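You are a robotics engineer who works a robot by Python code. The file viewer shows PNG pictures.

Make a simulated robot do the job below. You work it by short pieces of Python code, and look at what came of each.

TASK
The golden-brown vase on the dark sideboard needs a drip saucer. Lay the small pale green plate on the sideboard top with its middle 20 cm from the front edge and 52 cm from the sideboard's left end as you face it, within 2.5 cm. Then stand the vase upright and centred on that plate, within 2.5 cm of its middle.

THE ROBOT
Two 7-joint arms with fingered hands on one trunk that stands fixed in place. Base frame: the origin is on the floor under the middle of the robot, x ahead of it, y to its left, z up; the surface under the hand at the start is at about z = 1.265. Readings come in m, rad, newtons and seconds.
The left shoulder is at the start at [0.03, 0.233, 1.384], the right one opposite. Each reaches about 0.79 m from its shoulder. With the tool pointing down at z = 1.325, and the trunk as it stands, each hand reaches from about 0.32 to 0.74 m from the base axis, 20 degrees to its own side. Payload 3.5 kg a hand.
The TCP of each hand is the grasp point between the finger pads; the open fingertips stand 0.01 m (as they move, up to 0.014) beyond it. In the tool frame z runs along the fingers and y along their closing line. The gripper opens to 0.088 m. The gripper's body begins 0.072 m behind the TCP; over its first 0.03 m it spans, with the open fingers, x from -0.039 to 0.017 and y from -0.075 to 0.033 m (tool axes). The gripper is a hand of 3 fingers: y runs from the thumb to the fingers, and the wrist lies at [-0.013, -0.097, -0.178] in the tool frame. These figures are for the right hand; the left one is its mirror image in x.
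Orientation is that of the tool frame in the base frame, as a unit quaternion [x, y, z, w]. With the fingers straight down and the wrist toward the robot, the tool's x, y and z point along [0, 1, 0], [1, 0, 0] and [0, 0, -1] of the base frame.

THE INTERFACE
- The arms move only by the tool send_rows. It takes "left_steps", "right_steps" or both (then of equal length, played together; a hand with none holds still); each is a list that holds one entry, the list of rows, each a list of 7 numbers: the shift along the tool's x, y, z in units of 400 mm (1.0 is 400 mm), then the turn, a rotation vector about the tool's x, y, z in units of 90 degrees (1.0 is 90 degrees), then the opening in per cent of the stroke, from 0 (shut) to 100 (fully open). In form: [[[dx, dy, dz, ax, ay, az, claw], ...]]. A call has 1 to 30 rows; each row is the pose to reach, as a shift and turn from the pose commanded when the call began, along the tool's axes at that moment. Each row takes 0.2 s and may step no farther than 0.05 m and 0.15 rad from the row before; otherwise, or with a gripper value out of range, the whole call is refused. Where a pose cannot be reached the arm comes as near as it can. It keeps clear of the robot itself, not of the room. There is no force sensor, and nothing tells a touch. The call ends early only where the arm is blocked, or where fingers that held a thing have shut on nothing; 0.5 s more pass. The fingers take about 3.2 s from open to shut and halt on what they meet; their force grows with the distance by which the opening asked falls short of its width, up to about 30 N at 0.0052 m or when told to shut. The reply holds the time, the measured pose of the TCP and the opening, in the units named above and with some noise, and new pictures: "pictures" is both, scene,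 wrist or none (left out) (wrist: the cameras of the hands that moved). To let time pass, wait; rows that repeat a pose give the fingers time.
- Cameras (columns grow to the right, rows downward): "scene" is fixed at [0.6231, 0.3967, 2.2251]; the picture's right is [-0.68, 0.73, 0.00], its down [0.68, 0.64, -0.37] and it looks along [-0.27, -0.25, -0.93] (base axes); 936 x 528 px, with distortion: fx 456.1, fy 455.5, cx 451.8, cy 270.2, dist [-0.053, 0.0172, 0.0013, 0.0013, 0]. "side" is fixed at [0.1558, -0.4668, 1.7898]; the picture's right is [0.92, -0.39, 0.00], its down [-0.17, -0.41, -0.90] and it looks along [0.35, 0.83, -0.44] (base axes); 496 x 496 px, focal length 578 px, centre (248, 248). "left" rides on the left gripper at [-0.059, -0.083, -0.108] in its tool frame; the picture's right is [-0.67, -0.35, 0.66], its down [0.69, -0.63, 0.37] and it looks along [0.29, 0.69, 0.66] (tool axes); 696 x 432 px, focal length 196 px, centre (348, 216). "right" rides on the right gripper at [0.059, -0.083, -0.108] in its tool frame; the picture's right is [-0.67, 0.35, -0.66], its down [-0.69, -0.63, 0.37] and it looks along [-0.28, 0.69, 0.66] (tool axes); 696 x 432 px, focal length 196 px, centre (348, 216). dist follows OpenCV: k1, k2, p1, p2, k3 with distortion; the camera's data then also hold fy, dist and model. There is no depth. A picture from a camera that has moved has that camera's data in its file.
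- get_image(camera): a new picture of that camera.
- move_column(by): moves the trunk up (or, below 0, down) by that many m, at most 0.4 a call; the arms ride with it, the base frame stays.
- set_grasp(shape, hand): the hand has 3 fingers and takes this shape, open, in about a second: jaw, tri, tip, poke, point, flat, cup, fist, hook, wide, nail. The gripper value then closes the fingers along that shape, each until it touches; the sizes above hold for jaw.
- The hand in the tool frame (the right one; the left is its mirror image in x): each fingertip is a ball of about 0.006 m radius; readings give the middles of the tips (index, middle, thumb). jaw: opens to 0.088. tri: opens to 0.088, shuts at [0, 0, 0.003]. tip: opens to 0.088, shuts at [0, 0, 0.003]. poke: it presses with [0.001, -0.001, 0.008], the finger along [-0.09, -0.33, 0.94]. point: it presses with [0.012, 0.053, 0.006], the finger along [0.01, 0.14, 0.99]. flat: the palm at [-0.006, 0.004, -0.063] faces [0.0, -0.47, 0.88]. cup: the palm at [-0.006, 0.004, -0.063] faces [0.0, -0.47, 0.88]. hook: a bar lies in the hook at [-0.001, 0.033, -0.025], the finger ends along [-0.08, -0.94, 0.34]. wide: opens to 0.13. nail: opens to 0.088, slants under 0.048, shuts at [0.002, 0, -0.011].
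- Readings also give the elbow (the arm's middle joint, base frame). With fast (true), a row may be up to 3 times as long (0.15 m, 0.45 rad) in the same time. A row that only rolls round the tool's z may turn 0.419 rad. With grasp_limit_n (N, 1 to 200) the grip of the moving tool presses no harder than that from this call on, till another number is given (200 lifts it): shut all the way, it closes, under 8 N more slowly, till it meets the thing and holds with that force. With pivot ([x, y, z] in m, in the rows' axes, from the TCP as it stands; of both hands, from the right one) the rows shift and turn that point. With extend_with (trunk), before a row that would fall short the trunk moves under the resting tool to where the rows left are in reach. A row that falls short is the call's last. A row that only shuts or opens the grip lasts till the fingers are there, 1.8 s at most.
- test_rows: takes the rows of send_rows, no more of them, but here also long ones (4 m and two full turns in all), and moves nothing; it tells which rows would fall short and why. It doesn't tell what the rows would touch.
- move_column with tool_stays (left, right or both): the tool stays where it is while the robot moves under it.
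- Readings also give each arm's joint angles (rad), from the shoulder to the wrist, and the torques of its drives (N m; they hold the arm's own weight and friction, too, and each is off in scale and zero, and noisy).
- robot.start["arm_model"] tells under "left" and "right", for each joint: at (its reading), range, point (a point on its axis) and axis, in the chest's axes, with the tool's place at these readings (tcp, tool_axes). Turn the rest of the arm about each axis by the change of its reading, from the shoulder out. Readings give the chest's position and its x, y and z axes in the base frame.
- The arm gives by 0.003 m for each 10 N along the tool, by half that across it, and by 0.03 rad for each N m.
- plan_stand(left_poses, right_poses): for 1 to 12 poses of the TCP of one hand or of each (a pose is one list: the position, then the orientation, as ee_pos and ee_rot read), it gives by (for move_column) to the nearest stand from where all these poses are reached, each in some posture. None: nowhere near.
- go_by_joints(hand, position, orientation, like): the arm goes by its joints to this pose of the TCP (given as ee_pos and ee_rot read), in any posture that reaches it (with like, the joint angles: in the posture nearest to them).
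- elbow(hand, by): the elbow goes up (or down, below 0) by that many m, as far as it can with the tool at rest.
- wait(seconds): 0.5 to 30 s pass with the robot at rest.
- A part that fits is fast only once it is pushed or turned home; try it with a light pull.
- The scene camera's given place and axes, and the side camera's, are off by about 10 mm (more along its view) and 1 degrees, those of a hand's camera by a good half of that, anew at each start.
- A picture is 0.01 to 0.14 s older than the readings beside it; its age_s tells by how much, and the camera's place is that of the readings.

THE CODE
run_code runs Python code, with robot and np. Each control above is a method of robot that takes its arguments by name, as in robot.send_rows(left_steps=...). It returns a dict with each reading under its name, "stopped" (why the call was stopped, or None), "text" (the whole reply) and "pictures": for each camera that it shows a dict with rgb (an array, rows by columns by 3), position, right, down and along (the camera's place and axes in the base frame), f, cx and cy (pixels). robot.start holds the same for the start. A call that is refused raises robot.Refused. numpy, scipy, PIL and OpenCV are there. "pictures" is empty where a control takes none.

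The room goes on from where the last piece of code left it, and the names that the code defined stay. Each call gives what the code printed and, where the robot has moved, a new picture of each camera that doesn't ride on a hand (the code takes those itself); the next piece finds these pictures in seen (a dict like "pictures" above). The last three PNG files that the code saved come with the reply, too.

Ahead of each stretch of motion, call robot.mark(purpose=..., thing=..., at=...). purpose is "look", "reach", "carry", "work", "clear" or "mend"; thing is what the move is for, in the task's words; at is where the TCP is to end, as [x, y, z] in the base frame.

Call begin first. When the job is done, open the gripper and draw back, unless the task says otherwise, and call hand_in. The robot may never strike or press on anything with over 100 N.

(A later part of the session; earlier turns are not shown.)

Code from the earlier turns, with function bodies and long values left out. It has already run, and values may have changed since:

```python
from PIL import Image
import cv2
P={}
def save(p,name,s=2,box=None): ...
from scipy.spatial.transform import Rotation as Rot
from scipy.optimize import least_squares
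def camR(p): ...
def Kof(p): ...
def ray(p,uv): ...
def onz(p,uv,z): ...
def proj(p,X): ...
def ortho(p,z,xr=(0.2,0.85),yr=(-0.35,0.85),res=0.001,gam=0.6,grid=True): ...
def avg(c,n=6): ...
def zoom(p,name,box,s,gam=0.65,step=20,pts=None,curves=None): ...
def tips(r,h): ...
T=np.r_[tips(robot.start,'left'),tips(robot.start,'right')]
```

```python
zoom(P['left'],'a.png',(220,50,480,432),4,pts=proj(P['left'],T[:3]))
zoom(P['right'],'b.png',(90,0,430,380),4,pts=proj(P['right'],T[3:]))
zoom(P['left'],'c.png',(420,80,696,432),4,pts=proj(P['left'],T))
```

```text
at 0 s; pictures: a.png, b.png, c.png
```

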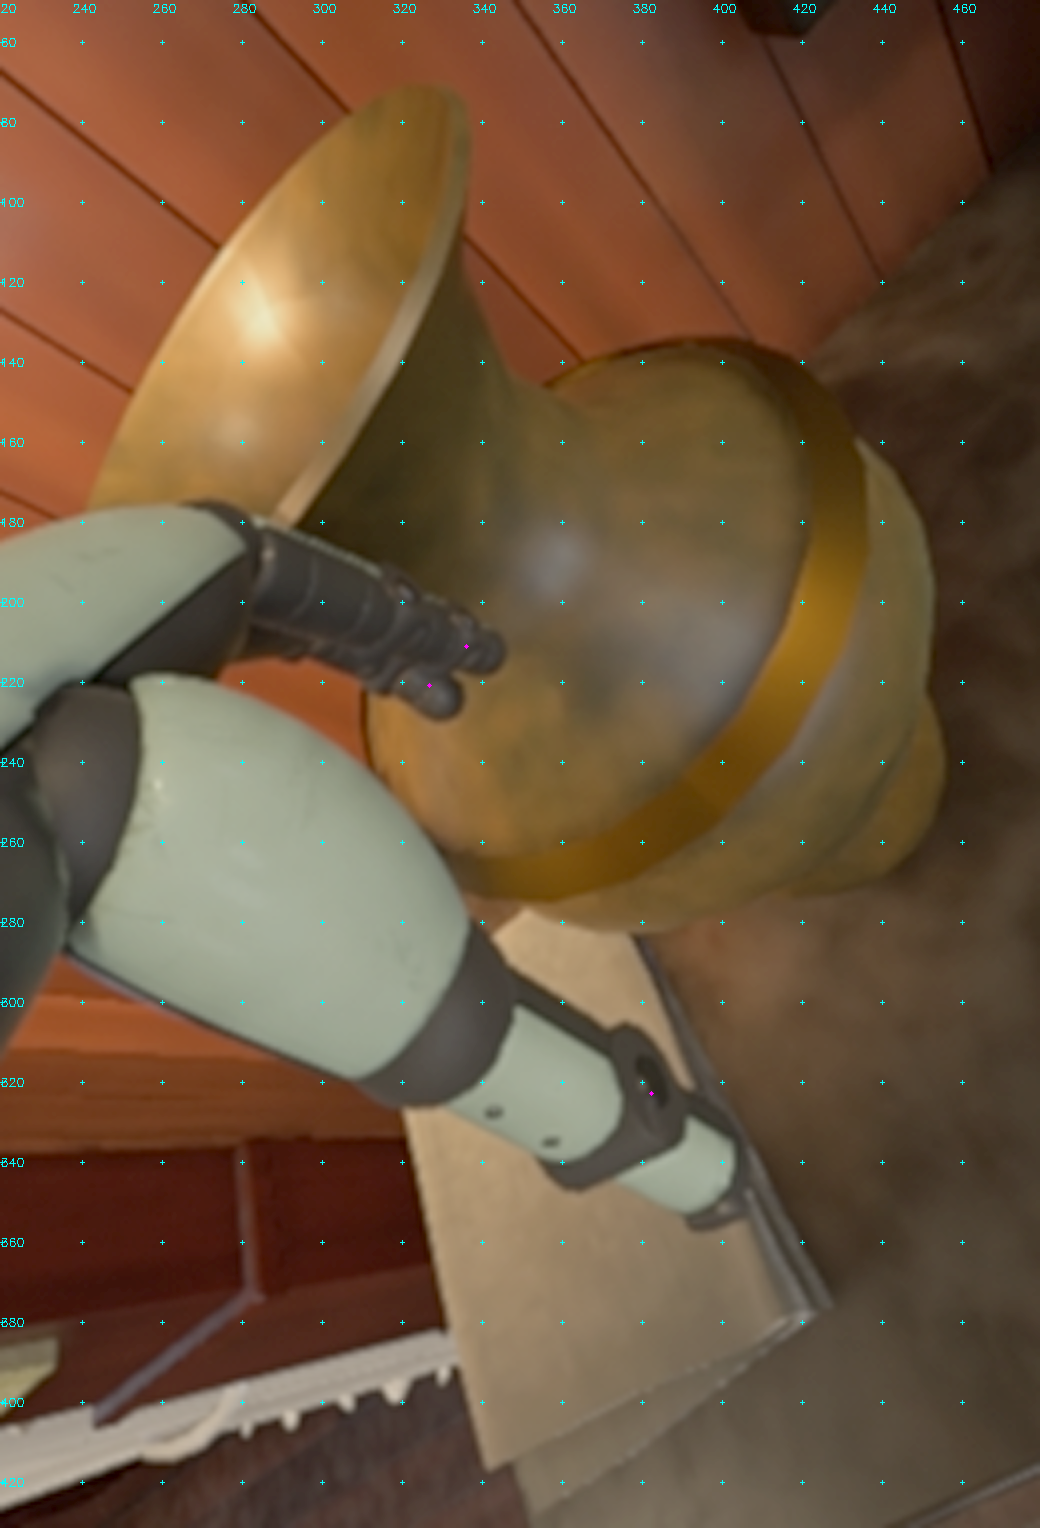

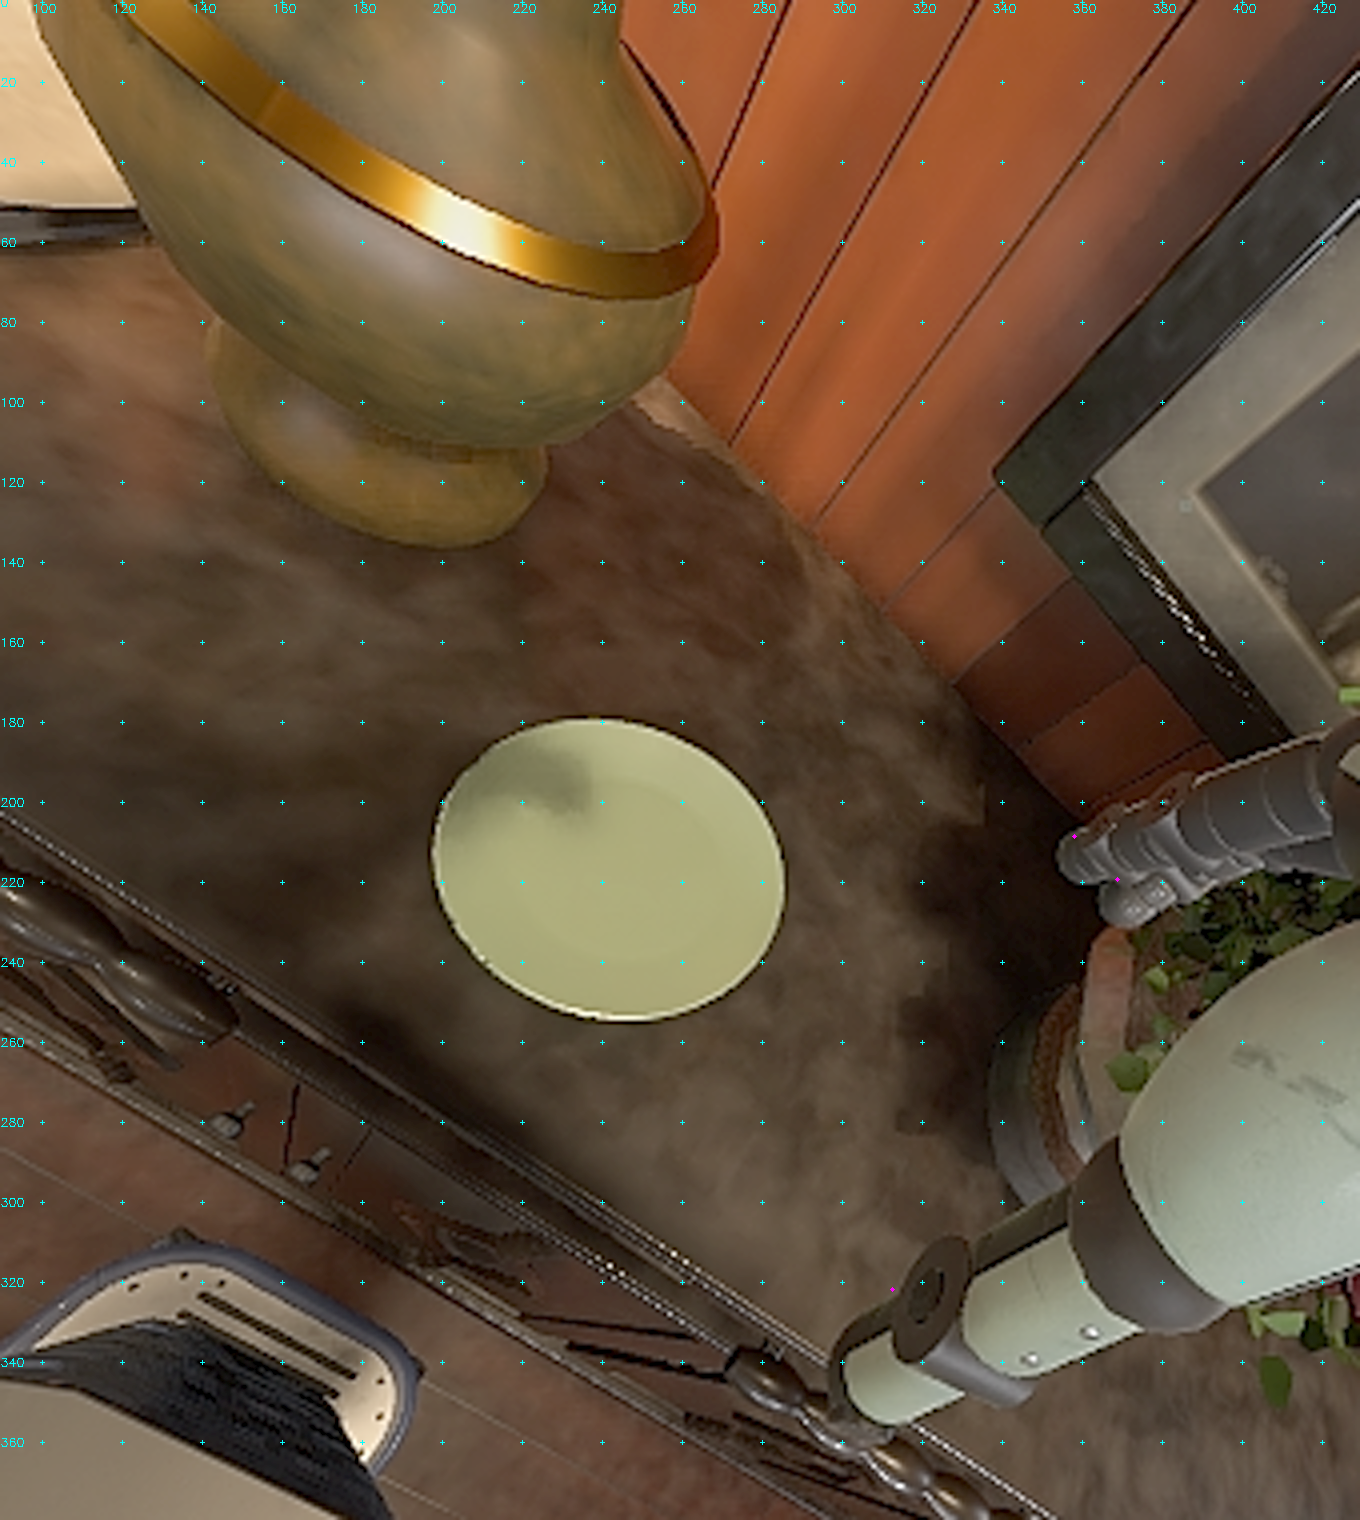

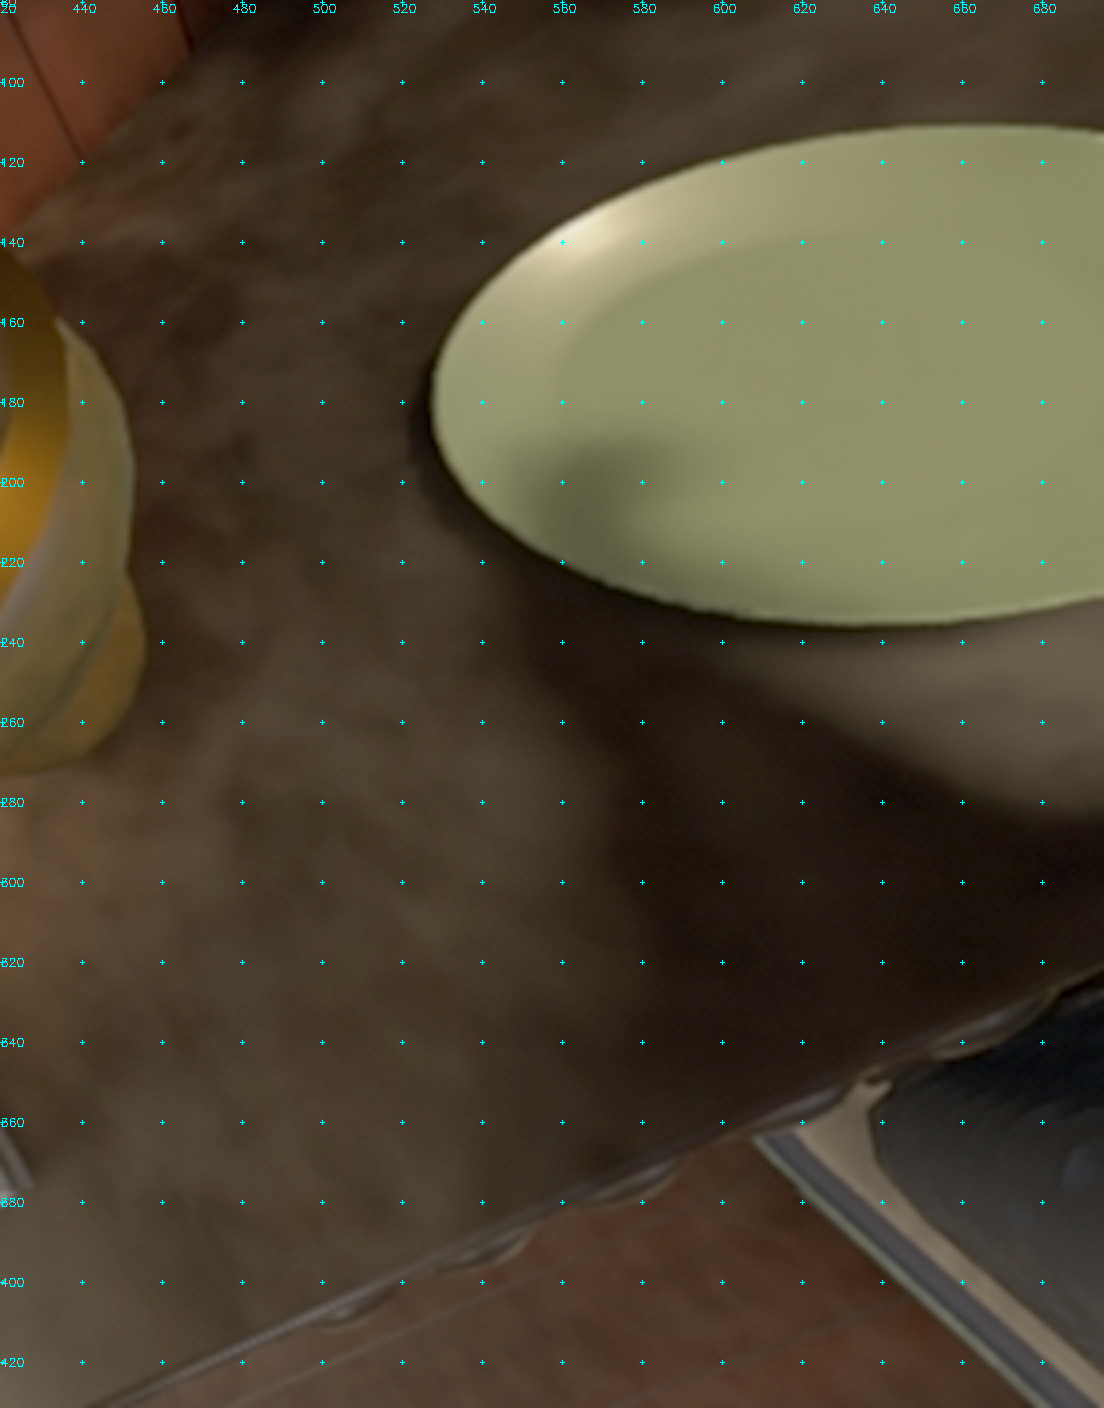

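```python
from scipy.ndimage import map_coordinates, gaussian_filter
def circ(c,r,n=360,a0=0,a1=2*np.pi):
    a=np.linspace(a0,a1,n,endpoint=False); return np.c_[c[0]+r*np.cos(a),c[1]+r*np.sin(a),np.full(n,c[2])]
def plate_edge(p,c,r,n=36,w=0.025):
    g=p['rgb'].astype(float); G=gaussian_filter(g[...,1]*1.5-g[...,0]*0.7,0.6); out=[]
    for a in np.linspace(0,2*np.pi,n,endpoint=False):
        rr=np.linspace(r-w,r+w,201); X=np.c_[c[0]+rr*np.cos(a),c[1]+rr*np.sin(a),np.full(201,c[2])]
        uv=proj(p,X)
        if (uv<1).any() or (uv[:,0]>G.shape[1]-2).any() or (uv[:,1]>G.shape[0]-2).any(): continue
        v=map_coordinates(G,[uv[:,1],uv[:,0]],order=3); d=np.gradient(v); out.append(uv[np.argmin(d)])
    return np.array(out)
PE={c:plate_edge(P[c],(0.42,0.077,1.28),0.087) for c in P}
obsC=[(c,'rim',PE[c],0.7) for c in P]
obsC+=[('scene','well',[(386,275),(410,252.5),(434,274),(409,298),(393,259),(427,259),(393,292)],0.8),
('left','well',[(558,178),(570,155),(600,142),(630,138)],2),('side','well',[(280,373),(270,421),(230,397),(308,393)],1.5),
('right','well',[(245,194),(269,217),(246,240)],1.5),
('side','lip',[(217,112),(315,112),(266,100.5),(266,123.5),(240,102.8),(295,103),(240,121.5),(295,121.5)],1),
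('scene','lip',[(409,368),(465,312.5),(523,370),(466,426),(425,329),(505,328),(425,409),(507,410)],1),
('left','lip',[(325,70.5),(300,85),(274,112),(252,148),(241,176),(336.5,85),(331,110),(318,139),(303,163),(291,180)],1.5),
('side','band',[(201.5,189),(328.5,191),(266,212.5),(240,210),(300,208.5),(320,201)],1),
('scene','band',[(399,383),(410,416),(435,440),(465,448),(495,440),(517,416),(527.5,380)],1),
('left','band',[(436,180),(432,208),(420,234),(400,256),(380,269),(355,275),(430,152),(415,138)],1),
('right','band',[(245,74),(220,70),(200,61.5),(180,50),(160,37),(140,22),(269,58),(262,70)],1)]
obsL=[('scene','front',[(340,138),(400,191),(500,278),(580,347),(656,411)],1),
('left','front',[(446,430),(500,408),(560,382),(640,346),(690,322)],1.5),
('right','front',[(90,203),(258,313),(350,378)],1.5),
('scene','back',[(340,429),(432,527)],1),('left','back',[(424,137),(445,117),(470,92)],2),
('right','back',[(256,93),(272,111),(293,132),(328,170)],1),('side','back',[(321,241),(341,256),(368,278)],1),
('scene','end',[(656,411),(640,435),(570,527)],1)]
# vertical wall seams (two points on each)
obsV=[('left',(220,67),(274,111)),('left',(288,51),(307,77)),('left',(220,127),(252,147)),('left',(348,51),(408,133)),('left',(411,58),(440,119)),
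('right',(285,0),(267,46)),('right',(334,0),(272,111)),('right',(387,0),(294,131)),('side',(355.5,83),(341,255)),('side',(331.5,83),(320.5,240))]
obsP=[('side',T[3],(228,204),1.5),('side',T[2],(157,155),2.5),('scene',T[3],(394,130),2),('scene',T[4],(401,134.5),2),('scene',T[5],(442,98),2.5),
('left',T[0],(340.5,212),1.5),('left',T[1],(329.5,223.5),1.5),('right',T[3],(359.5,214.5),1.5),('right',T[4],(370,225.5),1.5)]
obsX={'f1':[('scene',(639,436)),('left',(341,417))],'f2':[('scene',(568,368)),('left',(422,378))],'f3':[('scene',(637,421)),('left',(353,428))]}
def adj(p,d):
    q=dict(p); R=Rot.from_rotvec(d[3:]).as_matrix()@camR(p)
    q['position']=p['position']+d[:3]; q['right'],q['down'],q['along']=R.T; return q
cams=['scene','side','left','right']
def cdist(p,c,r,uv):
    uv=np.array(uv,float); cu=proj(p,circ(c,r,240)); i=np.argmin(((uv[:,None]-cu[None])**2).sum(2),1)
    t=cu[(i+1)%240]-cu[i-1]; t/=np.linalg.norm(t,axis=1,keepdims=True)+1e-9; e=uv-cu[i]
    return t[:,0]*e[:,1]-t[:,1]*e[:,0]
def ldist(p,a,d,uv):
    n=np.cross(np.array(a)-p['position'],d); n/=np.linalg.norm(n); return ray(p,uv)@n*p['f']
names=['px','py','rimz','rimr','wellz','wellr','vx','vy','lipz','lipr','bandz','bandr','top','front','back','end','yaw']
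g0=[.42,.077,1.282,.087,1.27,.055,.53,.335,1.59,.078,1.47,.105,1.265,.28,.75,.652,0]
def unpack(x):
    C={c:adj(P[c],x[6*i:6*i+6]) for i,c in enumerate(cams)}; g=dict(zip(names,x[24:24+len(names)])); X=x[24+len(names):].reshape(-1,3); return C,g,X
def geo(g):
    cs={'rim':((g['px'],g['py'],g['rimz']),g['rimr']),'well':((g['px'],g['py'],g['wellz']),g['wellr']),'lip':((g['vx'],g['vy'],g['lipz']),g['lipr']),'band':((g['vx'],g['vy'],g['bandz']),g['bandr'])}
    ey=np.array([-np.sin(g['yaw']),np.cos(g['yaw']),0]); ex=np.array([np.cos(g['yaw']),np.sin(g['yaw']),0]); z=np.array([0,0,g['top']])
    ls={'front':(ex*g['front']+z,ey),'back':(ex*g['back']+z,ey),'end':(ey*g['end']+z,ex)}
    return cs,ls
def res(x):
    C,g,X=unpack(x); r=[]; cs,ls=geo(g)
    for i,c in enumerate(cams):
        s=1 if i<2 else .55; r+=list(x[6*i:6*i+3]/(0.007*s))+list(x[6*i+3:6*i+6]/(0.012*s))
    for c,k,uv,s in obsC: r+=list(cdist(C[c],*cs[k],uv)/s)
    for c,k,uv,s in obsL: r+=list(ldist(C[c],*ls[k],uv)/s)
    for c,a,b in obsV: r+=list(ldist(C[c],C[c]['position']+ray(C[c],a)[0],[0,0,1],b)/1.0)
    for c,Xp,uv,s in obsP: r+=list((proj(C[c],Xp)[0]-uv)/s)
    for Xp,o in zip(X,obsX.values()):
        for c,uv in o: r+=list((proj(C[c],Xp)[0]-uv)/1.5)
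    r.append((g['top']-1.265)/0.003)
    return np.array(r)
x0=np.r_[np.zeros(24),g0,[.35,.65,1.28,.34,.46,1.28,.33,.64,1.27]]
S=least_squares(res,x0,loss='soft_l1',x_scale=0.01)
C,g,X=unpack(S.x); sd=np.sqrt(np.diag(np.linalg.inv(S.jac.T@S.jac)))
print(S.cost,len(S.fun)); print(S.x[:24].reshape(4,6).round(4))
for i,k in enumerate(names): print(k,round(g[k],4),round(sd[24+i],4))
print(X)
```

```text
63.58875110124755 298
[[-0.0134 -0.0195 -0.0182  0.0162 -0.003   0.0065]
 [-0.0102  0.002   0.0125 -0.0063 -0.0045 -0.0095]
 [ 0.0079  0.0043 -0.0022 -0.0035  0.0003  0.0028]
 [ 0.0085  0.0027 -0.0001 -0.0023  0.0147 -0.0023]]
px 0.4184 0.0018
py 0.0828 0.0012
rimz 1.2857 0.0024
rimr 0.0852 0.0005
wellz 1.2764 0.0032
wellr 0.0526 0.0008
vx 0.525 0.0023
vy 0.3313 0.0015
lipz 1.5962 0.0014
lipr 0.0754 0.0007
bandz 1.4722 0.0018
bandr 0.1017 0.0008
top 1.2655 0.0026
front 0.2839 0.0022
back 0.7397 0.0034
end 0.6441 0.0044
yaw 0.0026 0.0056
[[0.3512941  0.63840612 1.28987817]
 [0.34297857 0.45769273 1.28936204]
 [0.33112946 0.61967859 1.28753777]]
at 0 s; pictures: none, as the robot has not moved
```

```python
def sil(p,uv,c):
    o=p['position']; out=[]
    for d in ray(p,uv):
        t=((c[:2]-o[:2])@d[:2])/(d[:2]@d[:2]); X=o+t*d; out.append((np.linalg.norm(X[:2]-c[:2]),X[2]))
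    return np.array(out)
vc=np.array([g['vx'],g['vy']])
print(sil(C['side'],[(315,112),(303,123),(297,134),(292.5,147),(293,155),(296,167),(327,212),(327,220),(311,256),(294,270),(301,283),(303,290),(299,302),(229,123),(235,135),(239.5,147),(237,156),(201.5,215),(224,290)],vc).round(4))
prof=[(0.052,1.2655),(0.063,1.28),(0.068,1.30),(0.05,1.32),(0.04,1.33),(0.085,1.38),(0.102,1.43),(0.1017,1.472),(0.09,1.485),(0.048,1.515),(0.041,1.546),(0.052,1.572),(0.0754,1.596)]
cs,ls=geo(g)
def cur(c):
    return [proj(C[c],circ((*vc,z),r,900)) for r,z in prof]+[proj(C[c],circ(*cs[k],900)) for k in ['rim','well']]+[proj(C[c],a+np.linspace(-1,1,3000)[:,None]*d) for a,d in ls.values()]
zoom(P['side'],'a.png',(150,80,370,496),4,curves=cur('side'),step=0)
zoom(P['left'],'b.png',(220,50,696,432),3,curves=cur('left'),step=0)
zoom(P['scene'],'c.png',(340,200,680,528),4,curves=cur('scene')[-6:],step=0)
```

```text
[[0.074  1.5974]
 [0.0568 1.5797]
 [0.0484 1.5622]
 [0.0423 1.5413]
 [0.0437 1.5284]
 [0.0492 1.5091]
 [0.1028 1.4368]
 [0.1038 1.4227]
 [0.0814 1.3536]
 [0.0538 1.3236]
 [0.0671 1.2992]
 [0.0712 1.2855]
 [0.0654 1.2602]
 [0.0567 1.578 ]
 [0.0475 1.5591]
 [0.0405 1.5399]
 [0.0445 1.5253]
 [0.1031 1.4273]
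 [0.0679 1.2816]]
at 0 s; pictures: a.png, b.png, c.png
```

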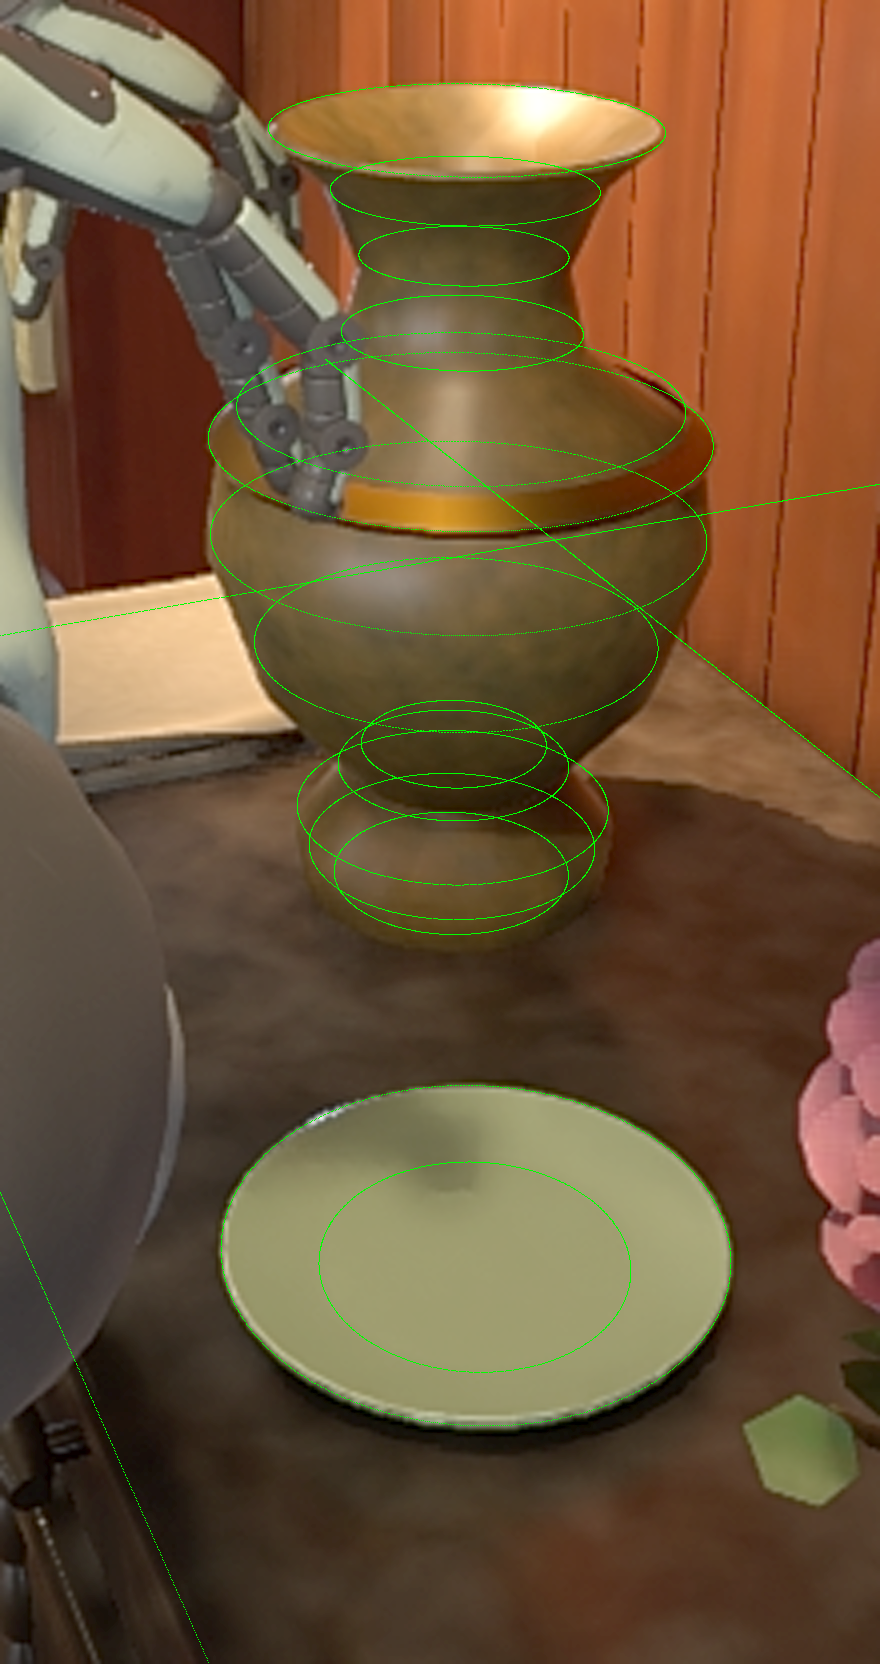

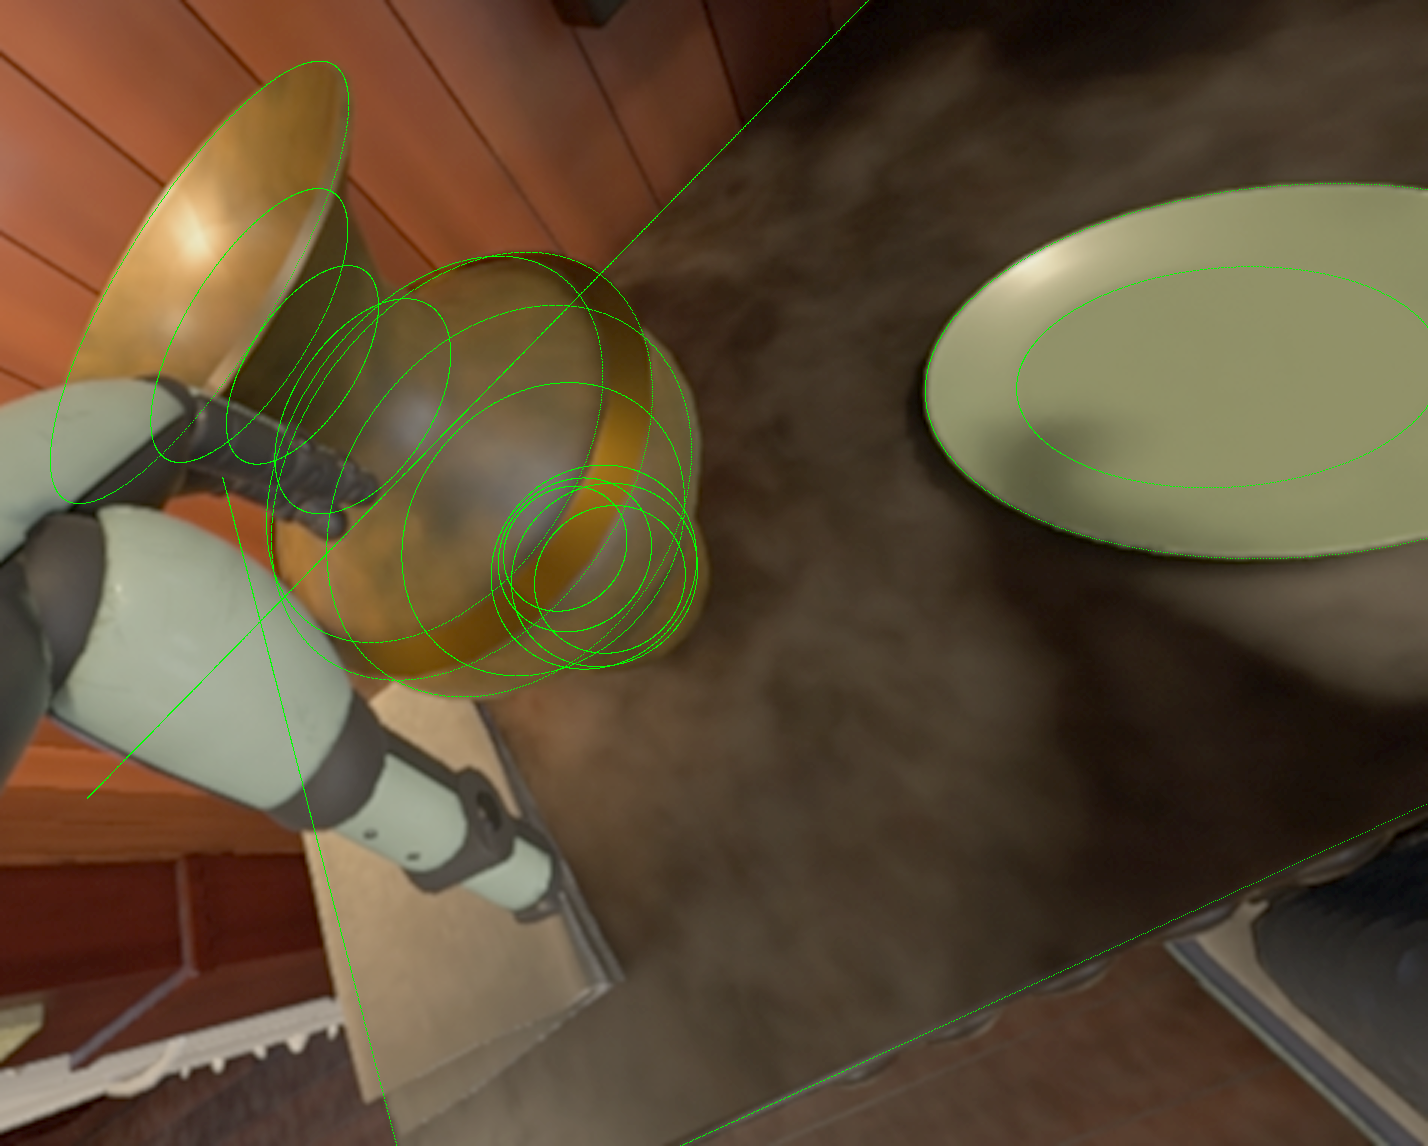

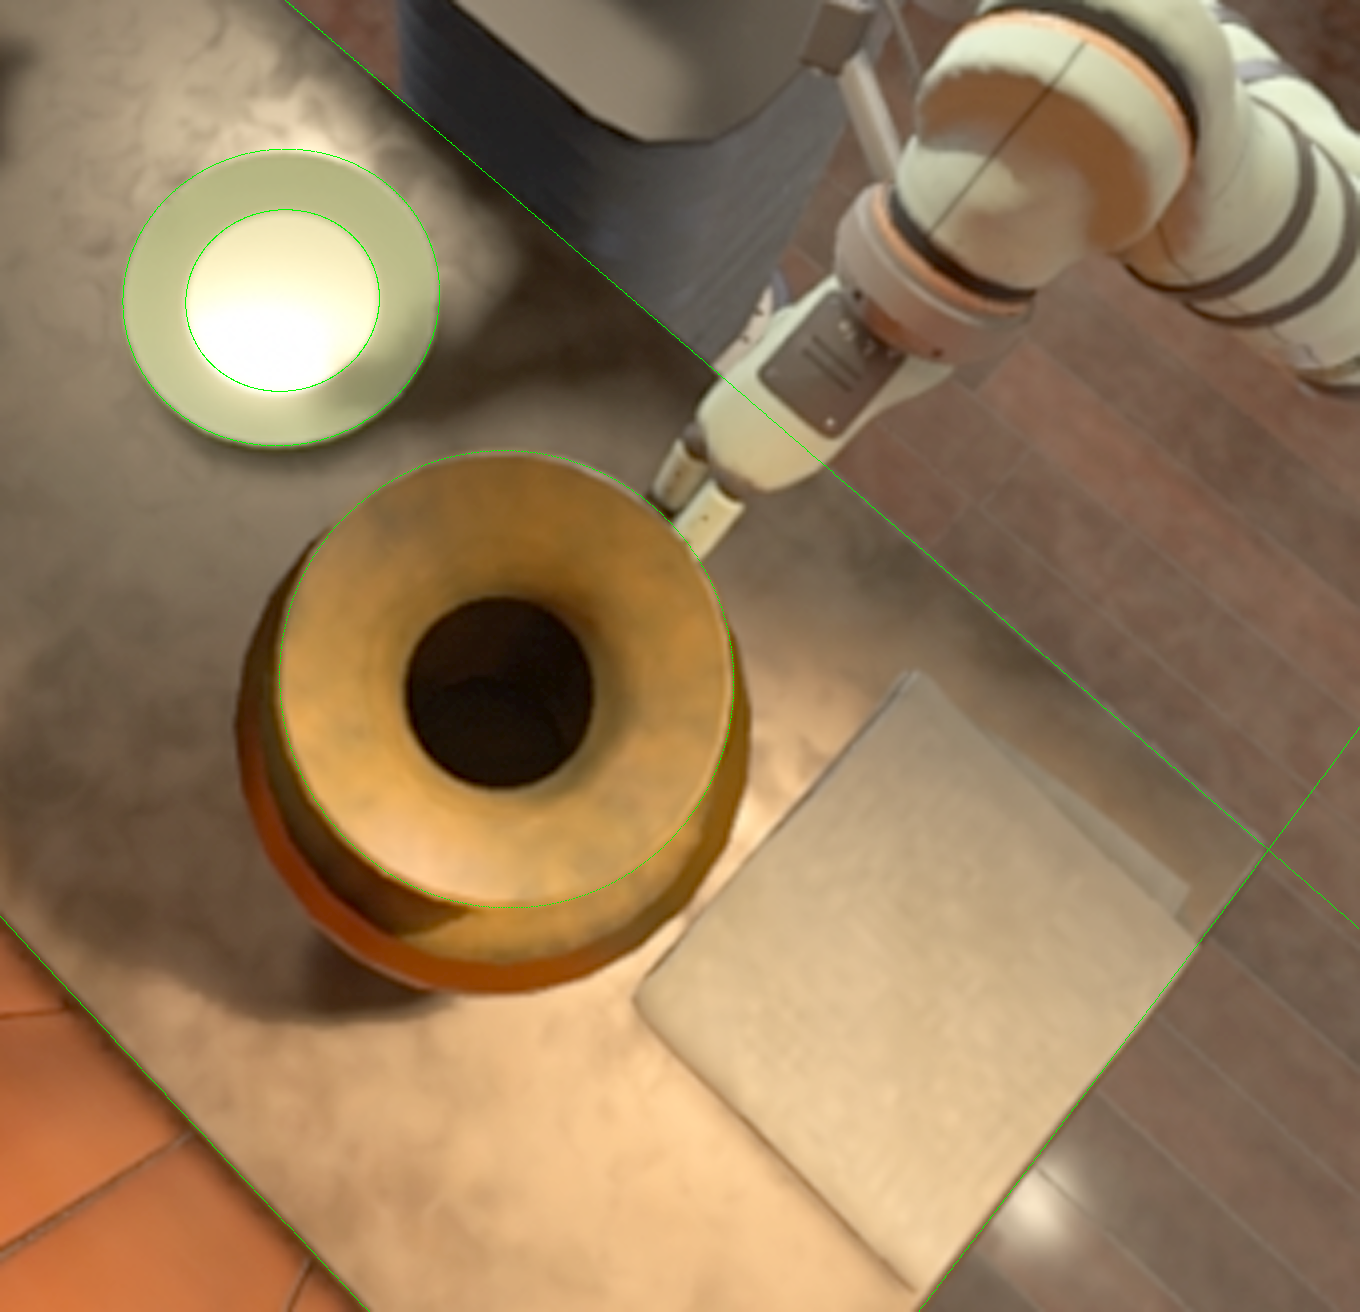

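```python
from scipy.interpolate import CubicSpline, PchipInterpolator
from scipy.spatial.transform import RotationSpline, Slerp
TOP=1.2655
ex=np.array([np.cos(g['yaw']),np.sin(g['yaw'])]); ey=np.array([-ex[1],ex[0]])
tgt=ex*(g['front']+0.20)+ey*(g['end']-0.52); pc=np.array([g['px'],g['py']])
u=(tgt-pc)/np.linalg.norm(tgt-pc); print('target',tgt,u,np.linalg.norm(tgt-pc))
def Rdown(yaw): return Rot.from_euler('z',yaw)*Rot.from_matrix(np.array([[0,1,0],[1,0,0],[0,0,-1.]]).T)
def Rside(psi): return Rot.from_euler('z',psi)*Rot.from_matrix(np.array([[0,0,-1.],[0,1,0],[1,0,0]]).T)
cmd={'p':np.array(robot.start['left_ee_pos']),'R':Rdown(0)}
def rows(path):
    Ri=cmd['R'].inv()
    return [[ [float(v) for v in np.r_[Ri.apply(p-cmd['p'])/0.4,(Ri*R).as_rotvec()/(np.pi/2),o]] for p,R,o in path]]
def smooth(way,n,ease=(True,True)):
    ps=np.array([w[0] for w in way]); Rs=Rot.concatenate([w[1] for w in way]); os_=[w[2] for w in way]
    d=np.maximum(np.linalg.norm(np.diff(ps,axis=0),axis=1),(Rs[:-1].inv()*Rs[1:]).magnitude()/3)
    s=np.r_[0,np.cumsum(d)]; s/=s[-1]
    t=(np.arange(n)+.5)/n; v=np.ones(n)
    if ease[0]: v*=np.sin(np.minimum(t/0.2,1)*np.pi/2)
    if ease[1]: v*=np.sin(np.minimum((1-t)/0.3,1)*np.pi/2)
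    tt=np.minimum(np.cumsum(v)/v.sum(),1)
    f=PchipInterpolator(s,ps); fr=PchipInterpolator(s,(Rs[0].inv()*Rs).as_rotvec())
    return [(f(a),Rs[0]*Rot.from_rotvec(fr(a)),float(np.interp(a,s,os_))) for a in tt]
def steps(path):
    q=[(cmd['p'],cmd['R'],0)]+path
    return max(np.linalg.norm(a[0]-b[0]) for a,b in zip(q,q[1:])),max((a[1].inv()*b[1]).magnitude() for a,b in zip(q,q[1:]))
AM=robot.start['arm_model']['left']; chest=np.array(robot.start['chest position']); CA=np.array(robot.start['chest axes']).T
def fk(q):
    R=np.eye(3); t=np.zeros(3); pts=[]
    for i in range(7):
        a=np.array(AM['axis'][i]); p=np.array(AM['point'][i]); pts.append(R@p+t)
        Ri=Rot.from_rotvec(a/np.linalg.norm(a)*(q[i]-AM['at'][i])).as_matrix(); t=R@(p-Ri@p)+t; R=R@Ri
    return chest+CA@(R@AM['tcp']+t),Rot.from_matrix(CA@R@np.array(AM['tool_axes']).T),chest+np.array(pts)@CA.T
lo,hi=np.array(AM['range']).T
def ik(p,R,q0):
    def f(q):
        a,b,_=fk(q); return np.r_[(a-p)*100,(b.inv()*R).as_rotvec()*30,(q-q0)*0.1]
    s=least_squares(f,np.clip(q0,lo+1e-3,hi-1e-3),bounds=(lo,hi)); return s.x,np.linalg.norm(s.fun[:6])
prof=np.array([(0.063,1.2655),(0.069,1.29),(0.066,1.30),(0.05,1.325),(0.081,1.36),(0.104,1.425),(0.102,1.472),(0.09,1.487),(0.049,1.511),(0.0415,1.541),(0.048,1.561),(0.057,1.579),(0.0755,1.596)])
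pf=np.concatenate([np.linspace(a,b,20) for a,b in zip(prof,prof[1:])])
def dvase(X,c):
    r=np.linalg.norm(X[:,:2]-c,axis=1); d=np.sqrt(((np.c_[r,X[:,2]][:,None]-pf[None])**2).sum(2)).min(1)
    return np.where((r<np.interp(X[:,2],prof[:,1],prof[:,0],0,0)),-d,d)
def hand(wide=False):
    w=0.021 if wide else 0; dz=-0.014 if wide else 0
    return np.array([(-.005,.049+w,.002+dz,.007),(.009,.05+w,.003+dz,.007),(0,-.05-w,.001+dz,.007),(-.01,.053+w/2,-.03+dz,.009),(.012,.053+w/2,-.03+dz,.009),(-.01,.025,-.062,.012),(.012,.025,-.062,.012),(0,-.047-w/2,-.025+dz,.01),(-.003,-.04,-.07,.018),(.004,-.01,-.085,.022),(.01,-.055,-.125,.038),(.013,-.097,-.178,.055),(-.059,-.083,-.108,.022)])
def check(path,q,wide=False,vase=None,plate=None):
    H=hand(wide); vase=vc if vase is None else vase; plate=pc if plate is None else plate
    Hr=hand()*[-1,1,1,1]; XR=np.array(robot.start['right_ee_pos'])+Rdown(0).apply(Hr[:,:3])
    for p,R,o in path:
        q,e=ik(p,R,q); pts=fk(q)[2]; X=np.r_[p+R.apply(H[:,:3]),np.linspace(pts[3],pts[5],6)]; rr=np.r_[H[:,3],[.06]*6]
        dt=np.hypot(np.maximum(0.28-X[:,0],0),np.maximum(X[:,2]-TOP,0))-rr
        dp=np.hypot(np.maximum(np.linalg.norm(X[:,:2]-plate,axis=1)-.085,0),np.maximum(X[:,2]-1.286,0))-rr
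        dr=(np.linalg.norm(X[:,None]-XR[None],axis=2)-rr[:,None]-Hr[None,:,3]).min()
        print(p.round(3),'vase %.3f top %.3f plate %.3f rh %.3f e %.2f'%((dvase(X,vase)-rr).min(),dt.min(),dp.min(),dr,e),'el',pts[3].round(2),q.round(1))
    return q
yawp=np.arctan2(u[1],u[0])-np.pi/2+0.08; Rp=Rdown(yawp)
off=Rp.apply([0.0045,0,0])[:2]+u*0.0770   # plate middle from TCP while both tips touch the rim
ZP=1.280
pA=np.r_[pc-off-u*0.016,ZP+0.012]
path1=smooth([(cmd['p'],cmd['R'],100),(np.array([0.355,0.29,1.515]),Rdown(-0.2),100),(np.array([0.335,0.13,1.375]),Rdown(-0.72),100),(np.r_[pA[:2]+[0,0.008],1.318],Rp,100),(pA,Rp,100)],16)
print(steps(path1)); q0=np.array(robot.start['left_joint angles']); print(fk(q0)[0])
q1=check(path1,q0)
print(robot.test_rows(left_steps=rows(path1))['text'])
```

```text
target [0.48354605 0.12536344] [0.83710536 0.54704169] 0.07777887484924886
(np.float64(0.03507700072806955), 0.08393285867030774)
[0.40279015 0.33487275 1.54535707]
[0.398 0.332 1.542] vase 0.008 top 0.213 plate 0.293 rh 0.211 e 0.00 el [0.16 0.48 1.51] [ 1.8  1.5 -0.8  1.6  2.5 -2.3  1.4]
[0.38  0.319 1.534] vase 0.025 top 0.215 plate 0.277 rh 0.197 e 0.00 el [0.15 0.48 1.51] [ 1.8  1.5 -0.8  1.7  2.6 -2.3  1.4]
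[0.36  0.3   1.522] vase 0.036 top 0.216 plate 0.255 rh 0.181 e 0.00 el [0.14 0.49 1.5 ] [ 1.7  1.6 -0.7  1.8  2.6 -2.2  1.4]
[0.352 0.278 1.506] vase 0.038 top 0.211 plate 0.231 rh 0.172 e 0.00 el [0.14 0.49 1.5 ] [ 1.7  1.6 -0.7  1.9  2.6 -2.1  1.4]
[0.347 0.255 1.487] vase 0.045 top 0.202 plate 0.203 rh 0.167 e 0.00 el [0.14 0.49 1.49] [ 1.6  1.5 -0.6  2.   2.6 -2.1  1.3]
[0.343 0.232 1.465] vase 0.062 top 0.190 plate 0.175 rh 0.161 e 0.00 el [0.15 0.49 1.48] [ 1.5  1.5 -0.6  2.1  2.5 -2.   1.3]
[0.339 0.207 1.442] vase 0.081 top 0.166 plate 0.148 rh 0.153 e 0.00 el [0.16 0.49 1.47] [ 1.5  1.5 -0.6  2.1  2.5 -1.9  1.3]
[0.337 0.183 1.419] vase 0.104 top 0.143 plate 0.123 rh 0.148 e 0.00 el [0.18 0.48 1.46] [ 1.4  1.4 -0.6  2.2  2.4 -1.8  1.3]
[0.336 0.157 1.396] vase 0.127 top 0.121 plate 0.100 rh 0.145 e 0.00 el [0.2  0.47 1.45] [ 1.4  1.3 -0.6  2.2  2.3 -1.8  1.2]
[0.335 0.132 1.376] vase 0.116 top 0.101 plate 0.080 rh 0.144 e 0.00 el [0.22 0.46 1.43] [ 1.4  1.2 -0.6  2.3  2.2 -1.8  1.2]
[0.335 0.102 1.359] vase 0.104 top 0.084 plate 0.063 rh 0.129 e 0.00 el [0.25 0.44 1.42] [ 1.4  1.1 -0.6  2.3  2.2 -1.8  1.3]
[0.336 0.07  1.345] vase 0.088 top 0.069 plate 0.049 rh 0.108 e 0.00 el [0.27 0.42 1.41] [ 1.4  1.  -0.7  2.3  2.1 -1.7  1.2]
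[0.337 0.046 1.329] vase 0.076 top 0.054 plate 0.033 rh 0.096 e 0.00 el [0.28 0.4  1.4 ] [ 1.4  0.9 -0.7  2.2  2.  -1.7  1.2]
[0.337 0.035 1.313] vase 0.072 top 0.037 plate 0.018 rh 0.098 e 0.00 el [0.29 0.39 1.39] [ 1.4  0.9 -0.8  2.2  1.9 -1.7  1.3]
[0.337 0.03  1.298] vase 0.073 top 0.022 plate 0.008 rh 0.105 e 0.00 el [0.29 0.38 1.37] [ 1.3  0.9 -0.8  2.3  1.9 -1.7  1.3]
[0.337 0.029 1.292] vase 0.074 top 0.017 plate 0.006 rh 0.109 e 0.00 el [0.29 0.38 1.37] [ 1.3  0.8 -0.8  2.3  1.9 -1.7  1.3]
every row is in reach
left fingertips at the last pose, as now bent (base frame): [[0.363, -0.014, 1.291], [0.374, -0.007, 1.29], [0.306, 0.067, 1.292]]
at 0 s; pictures: scene, side
```

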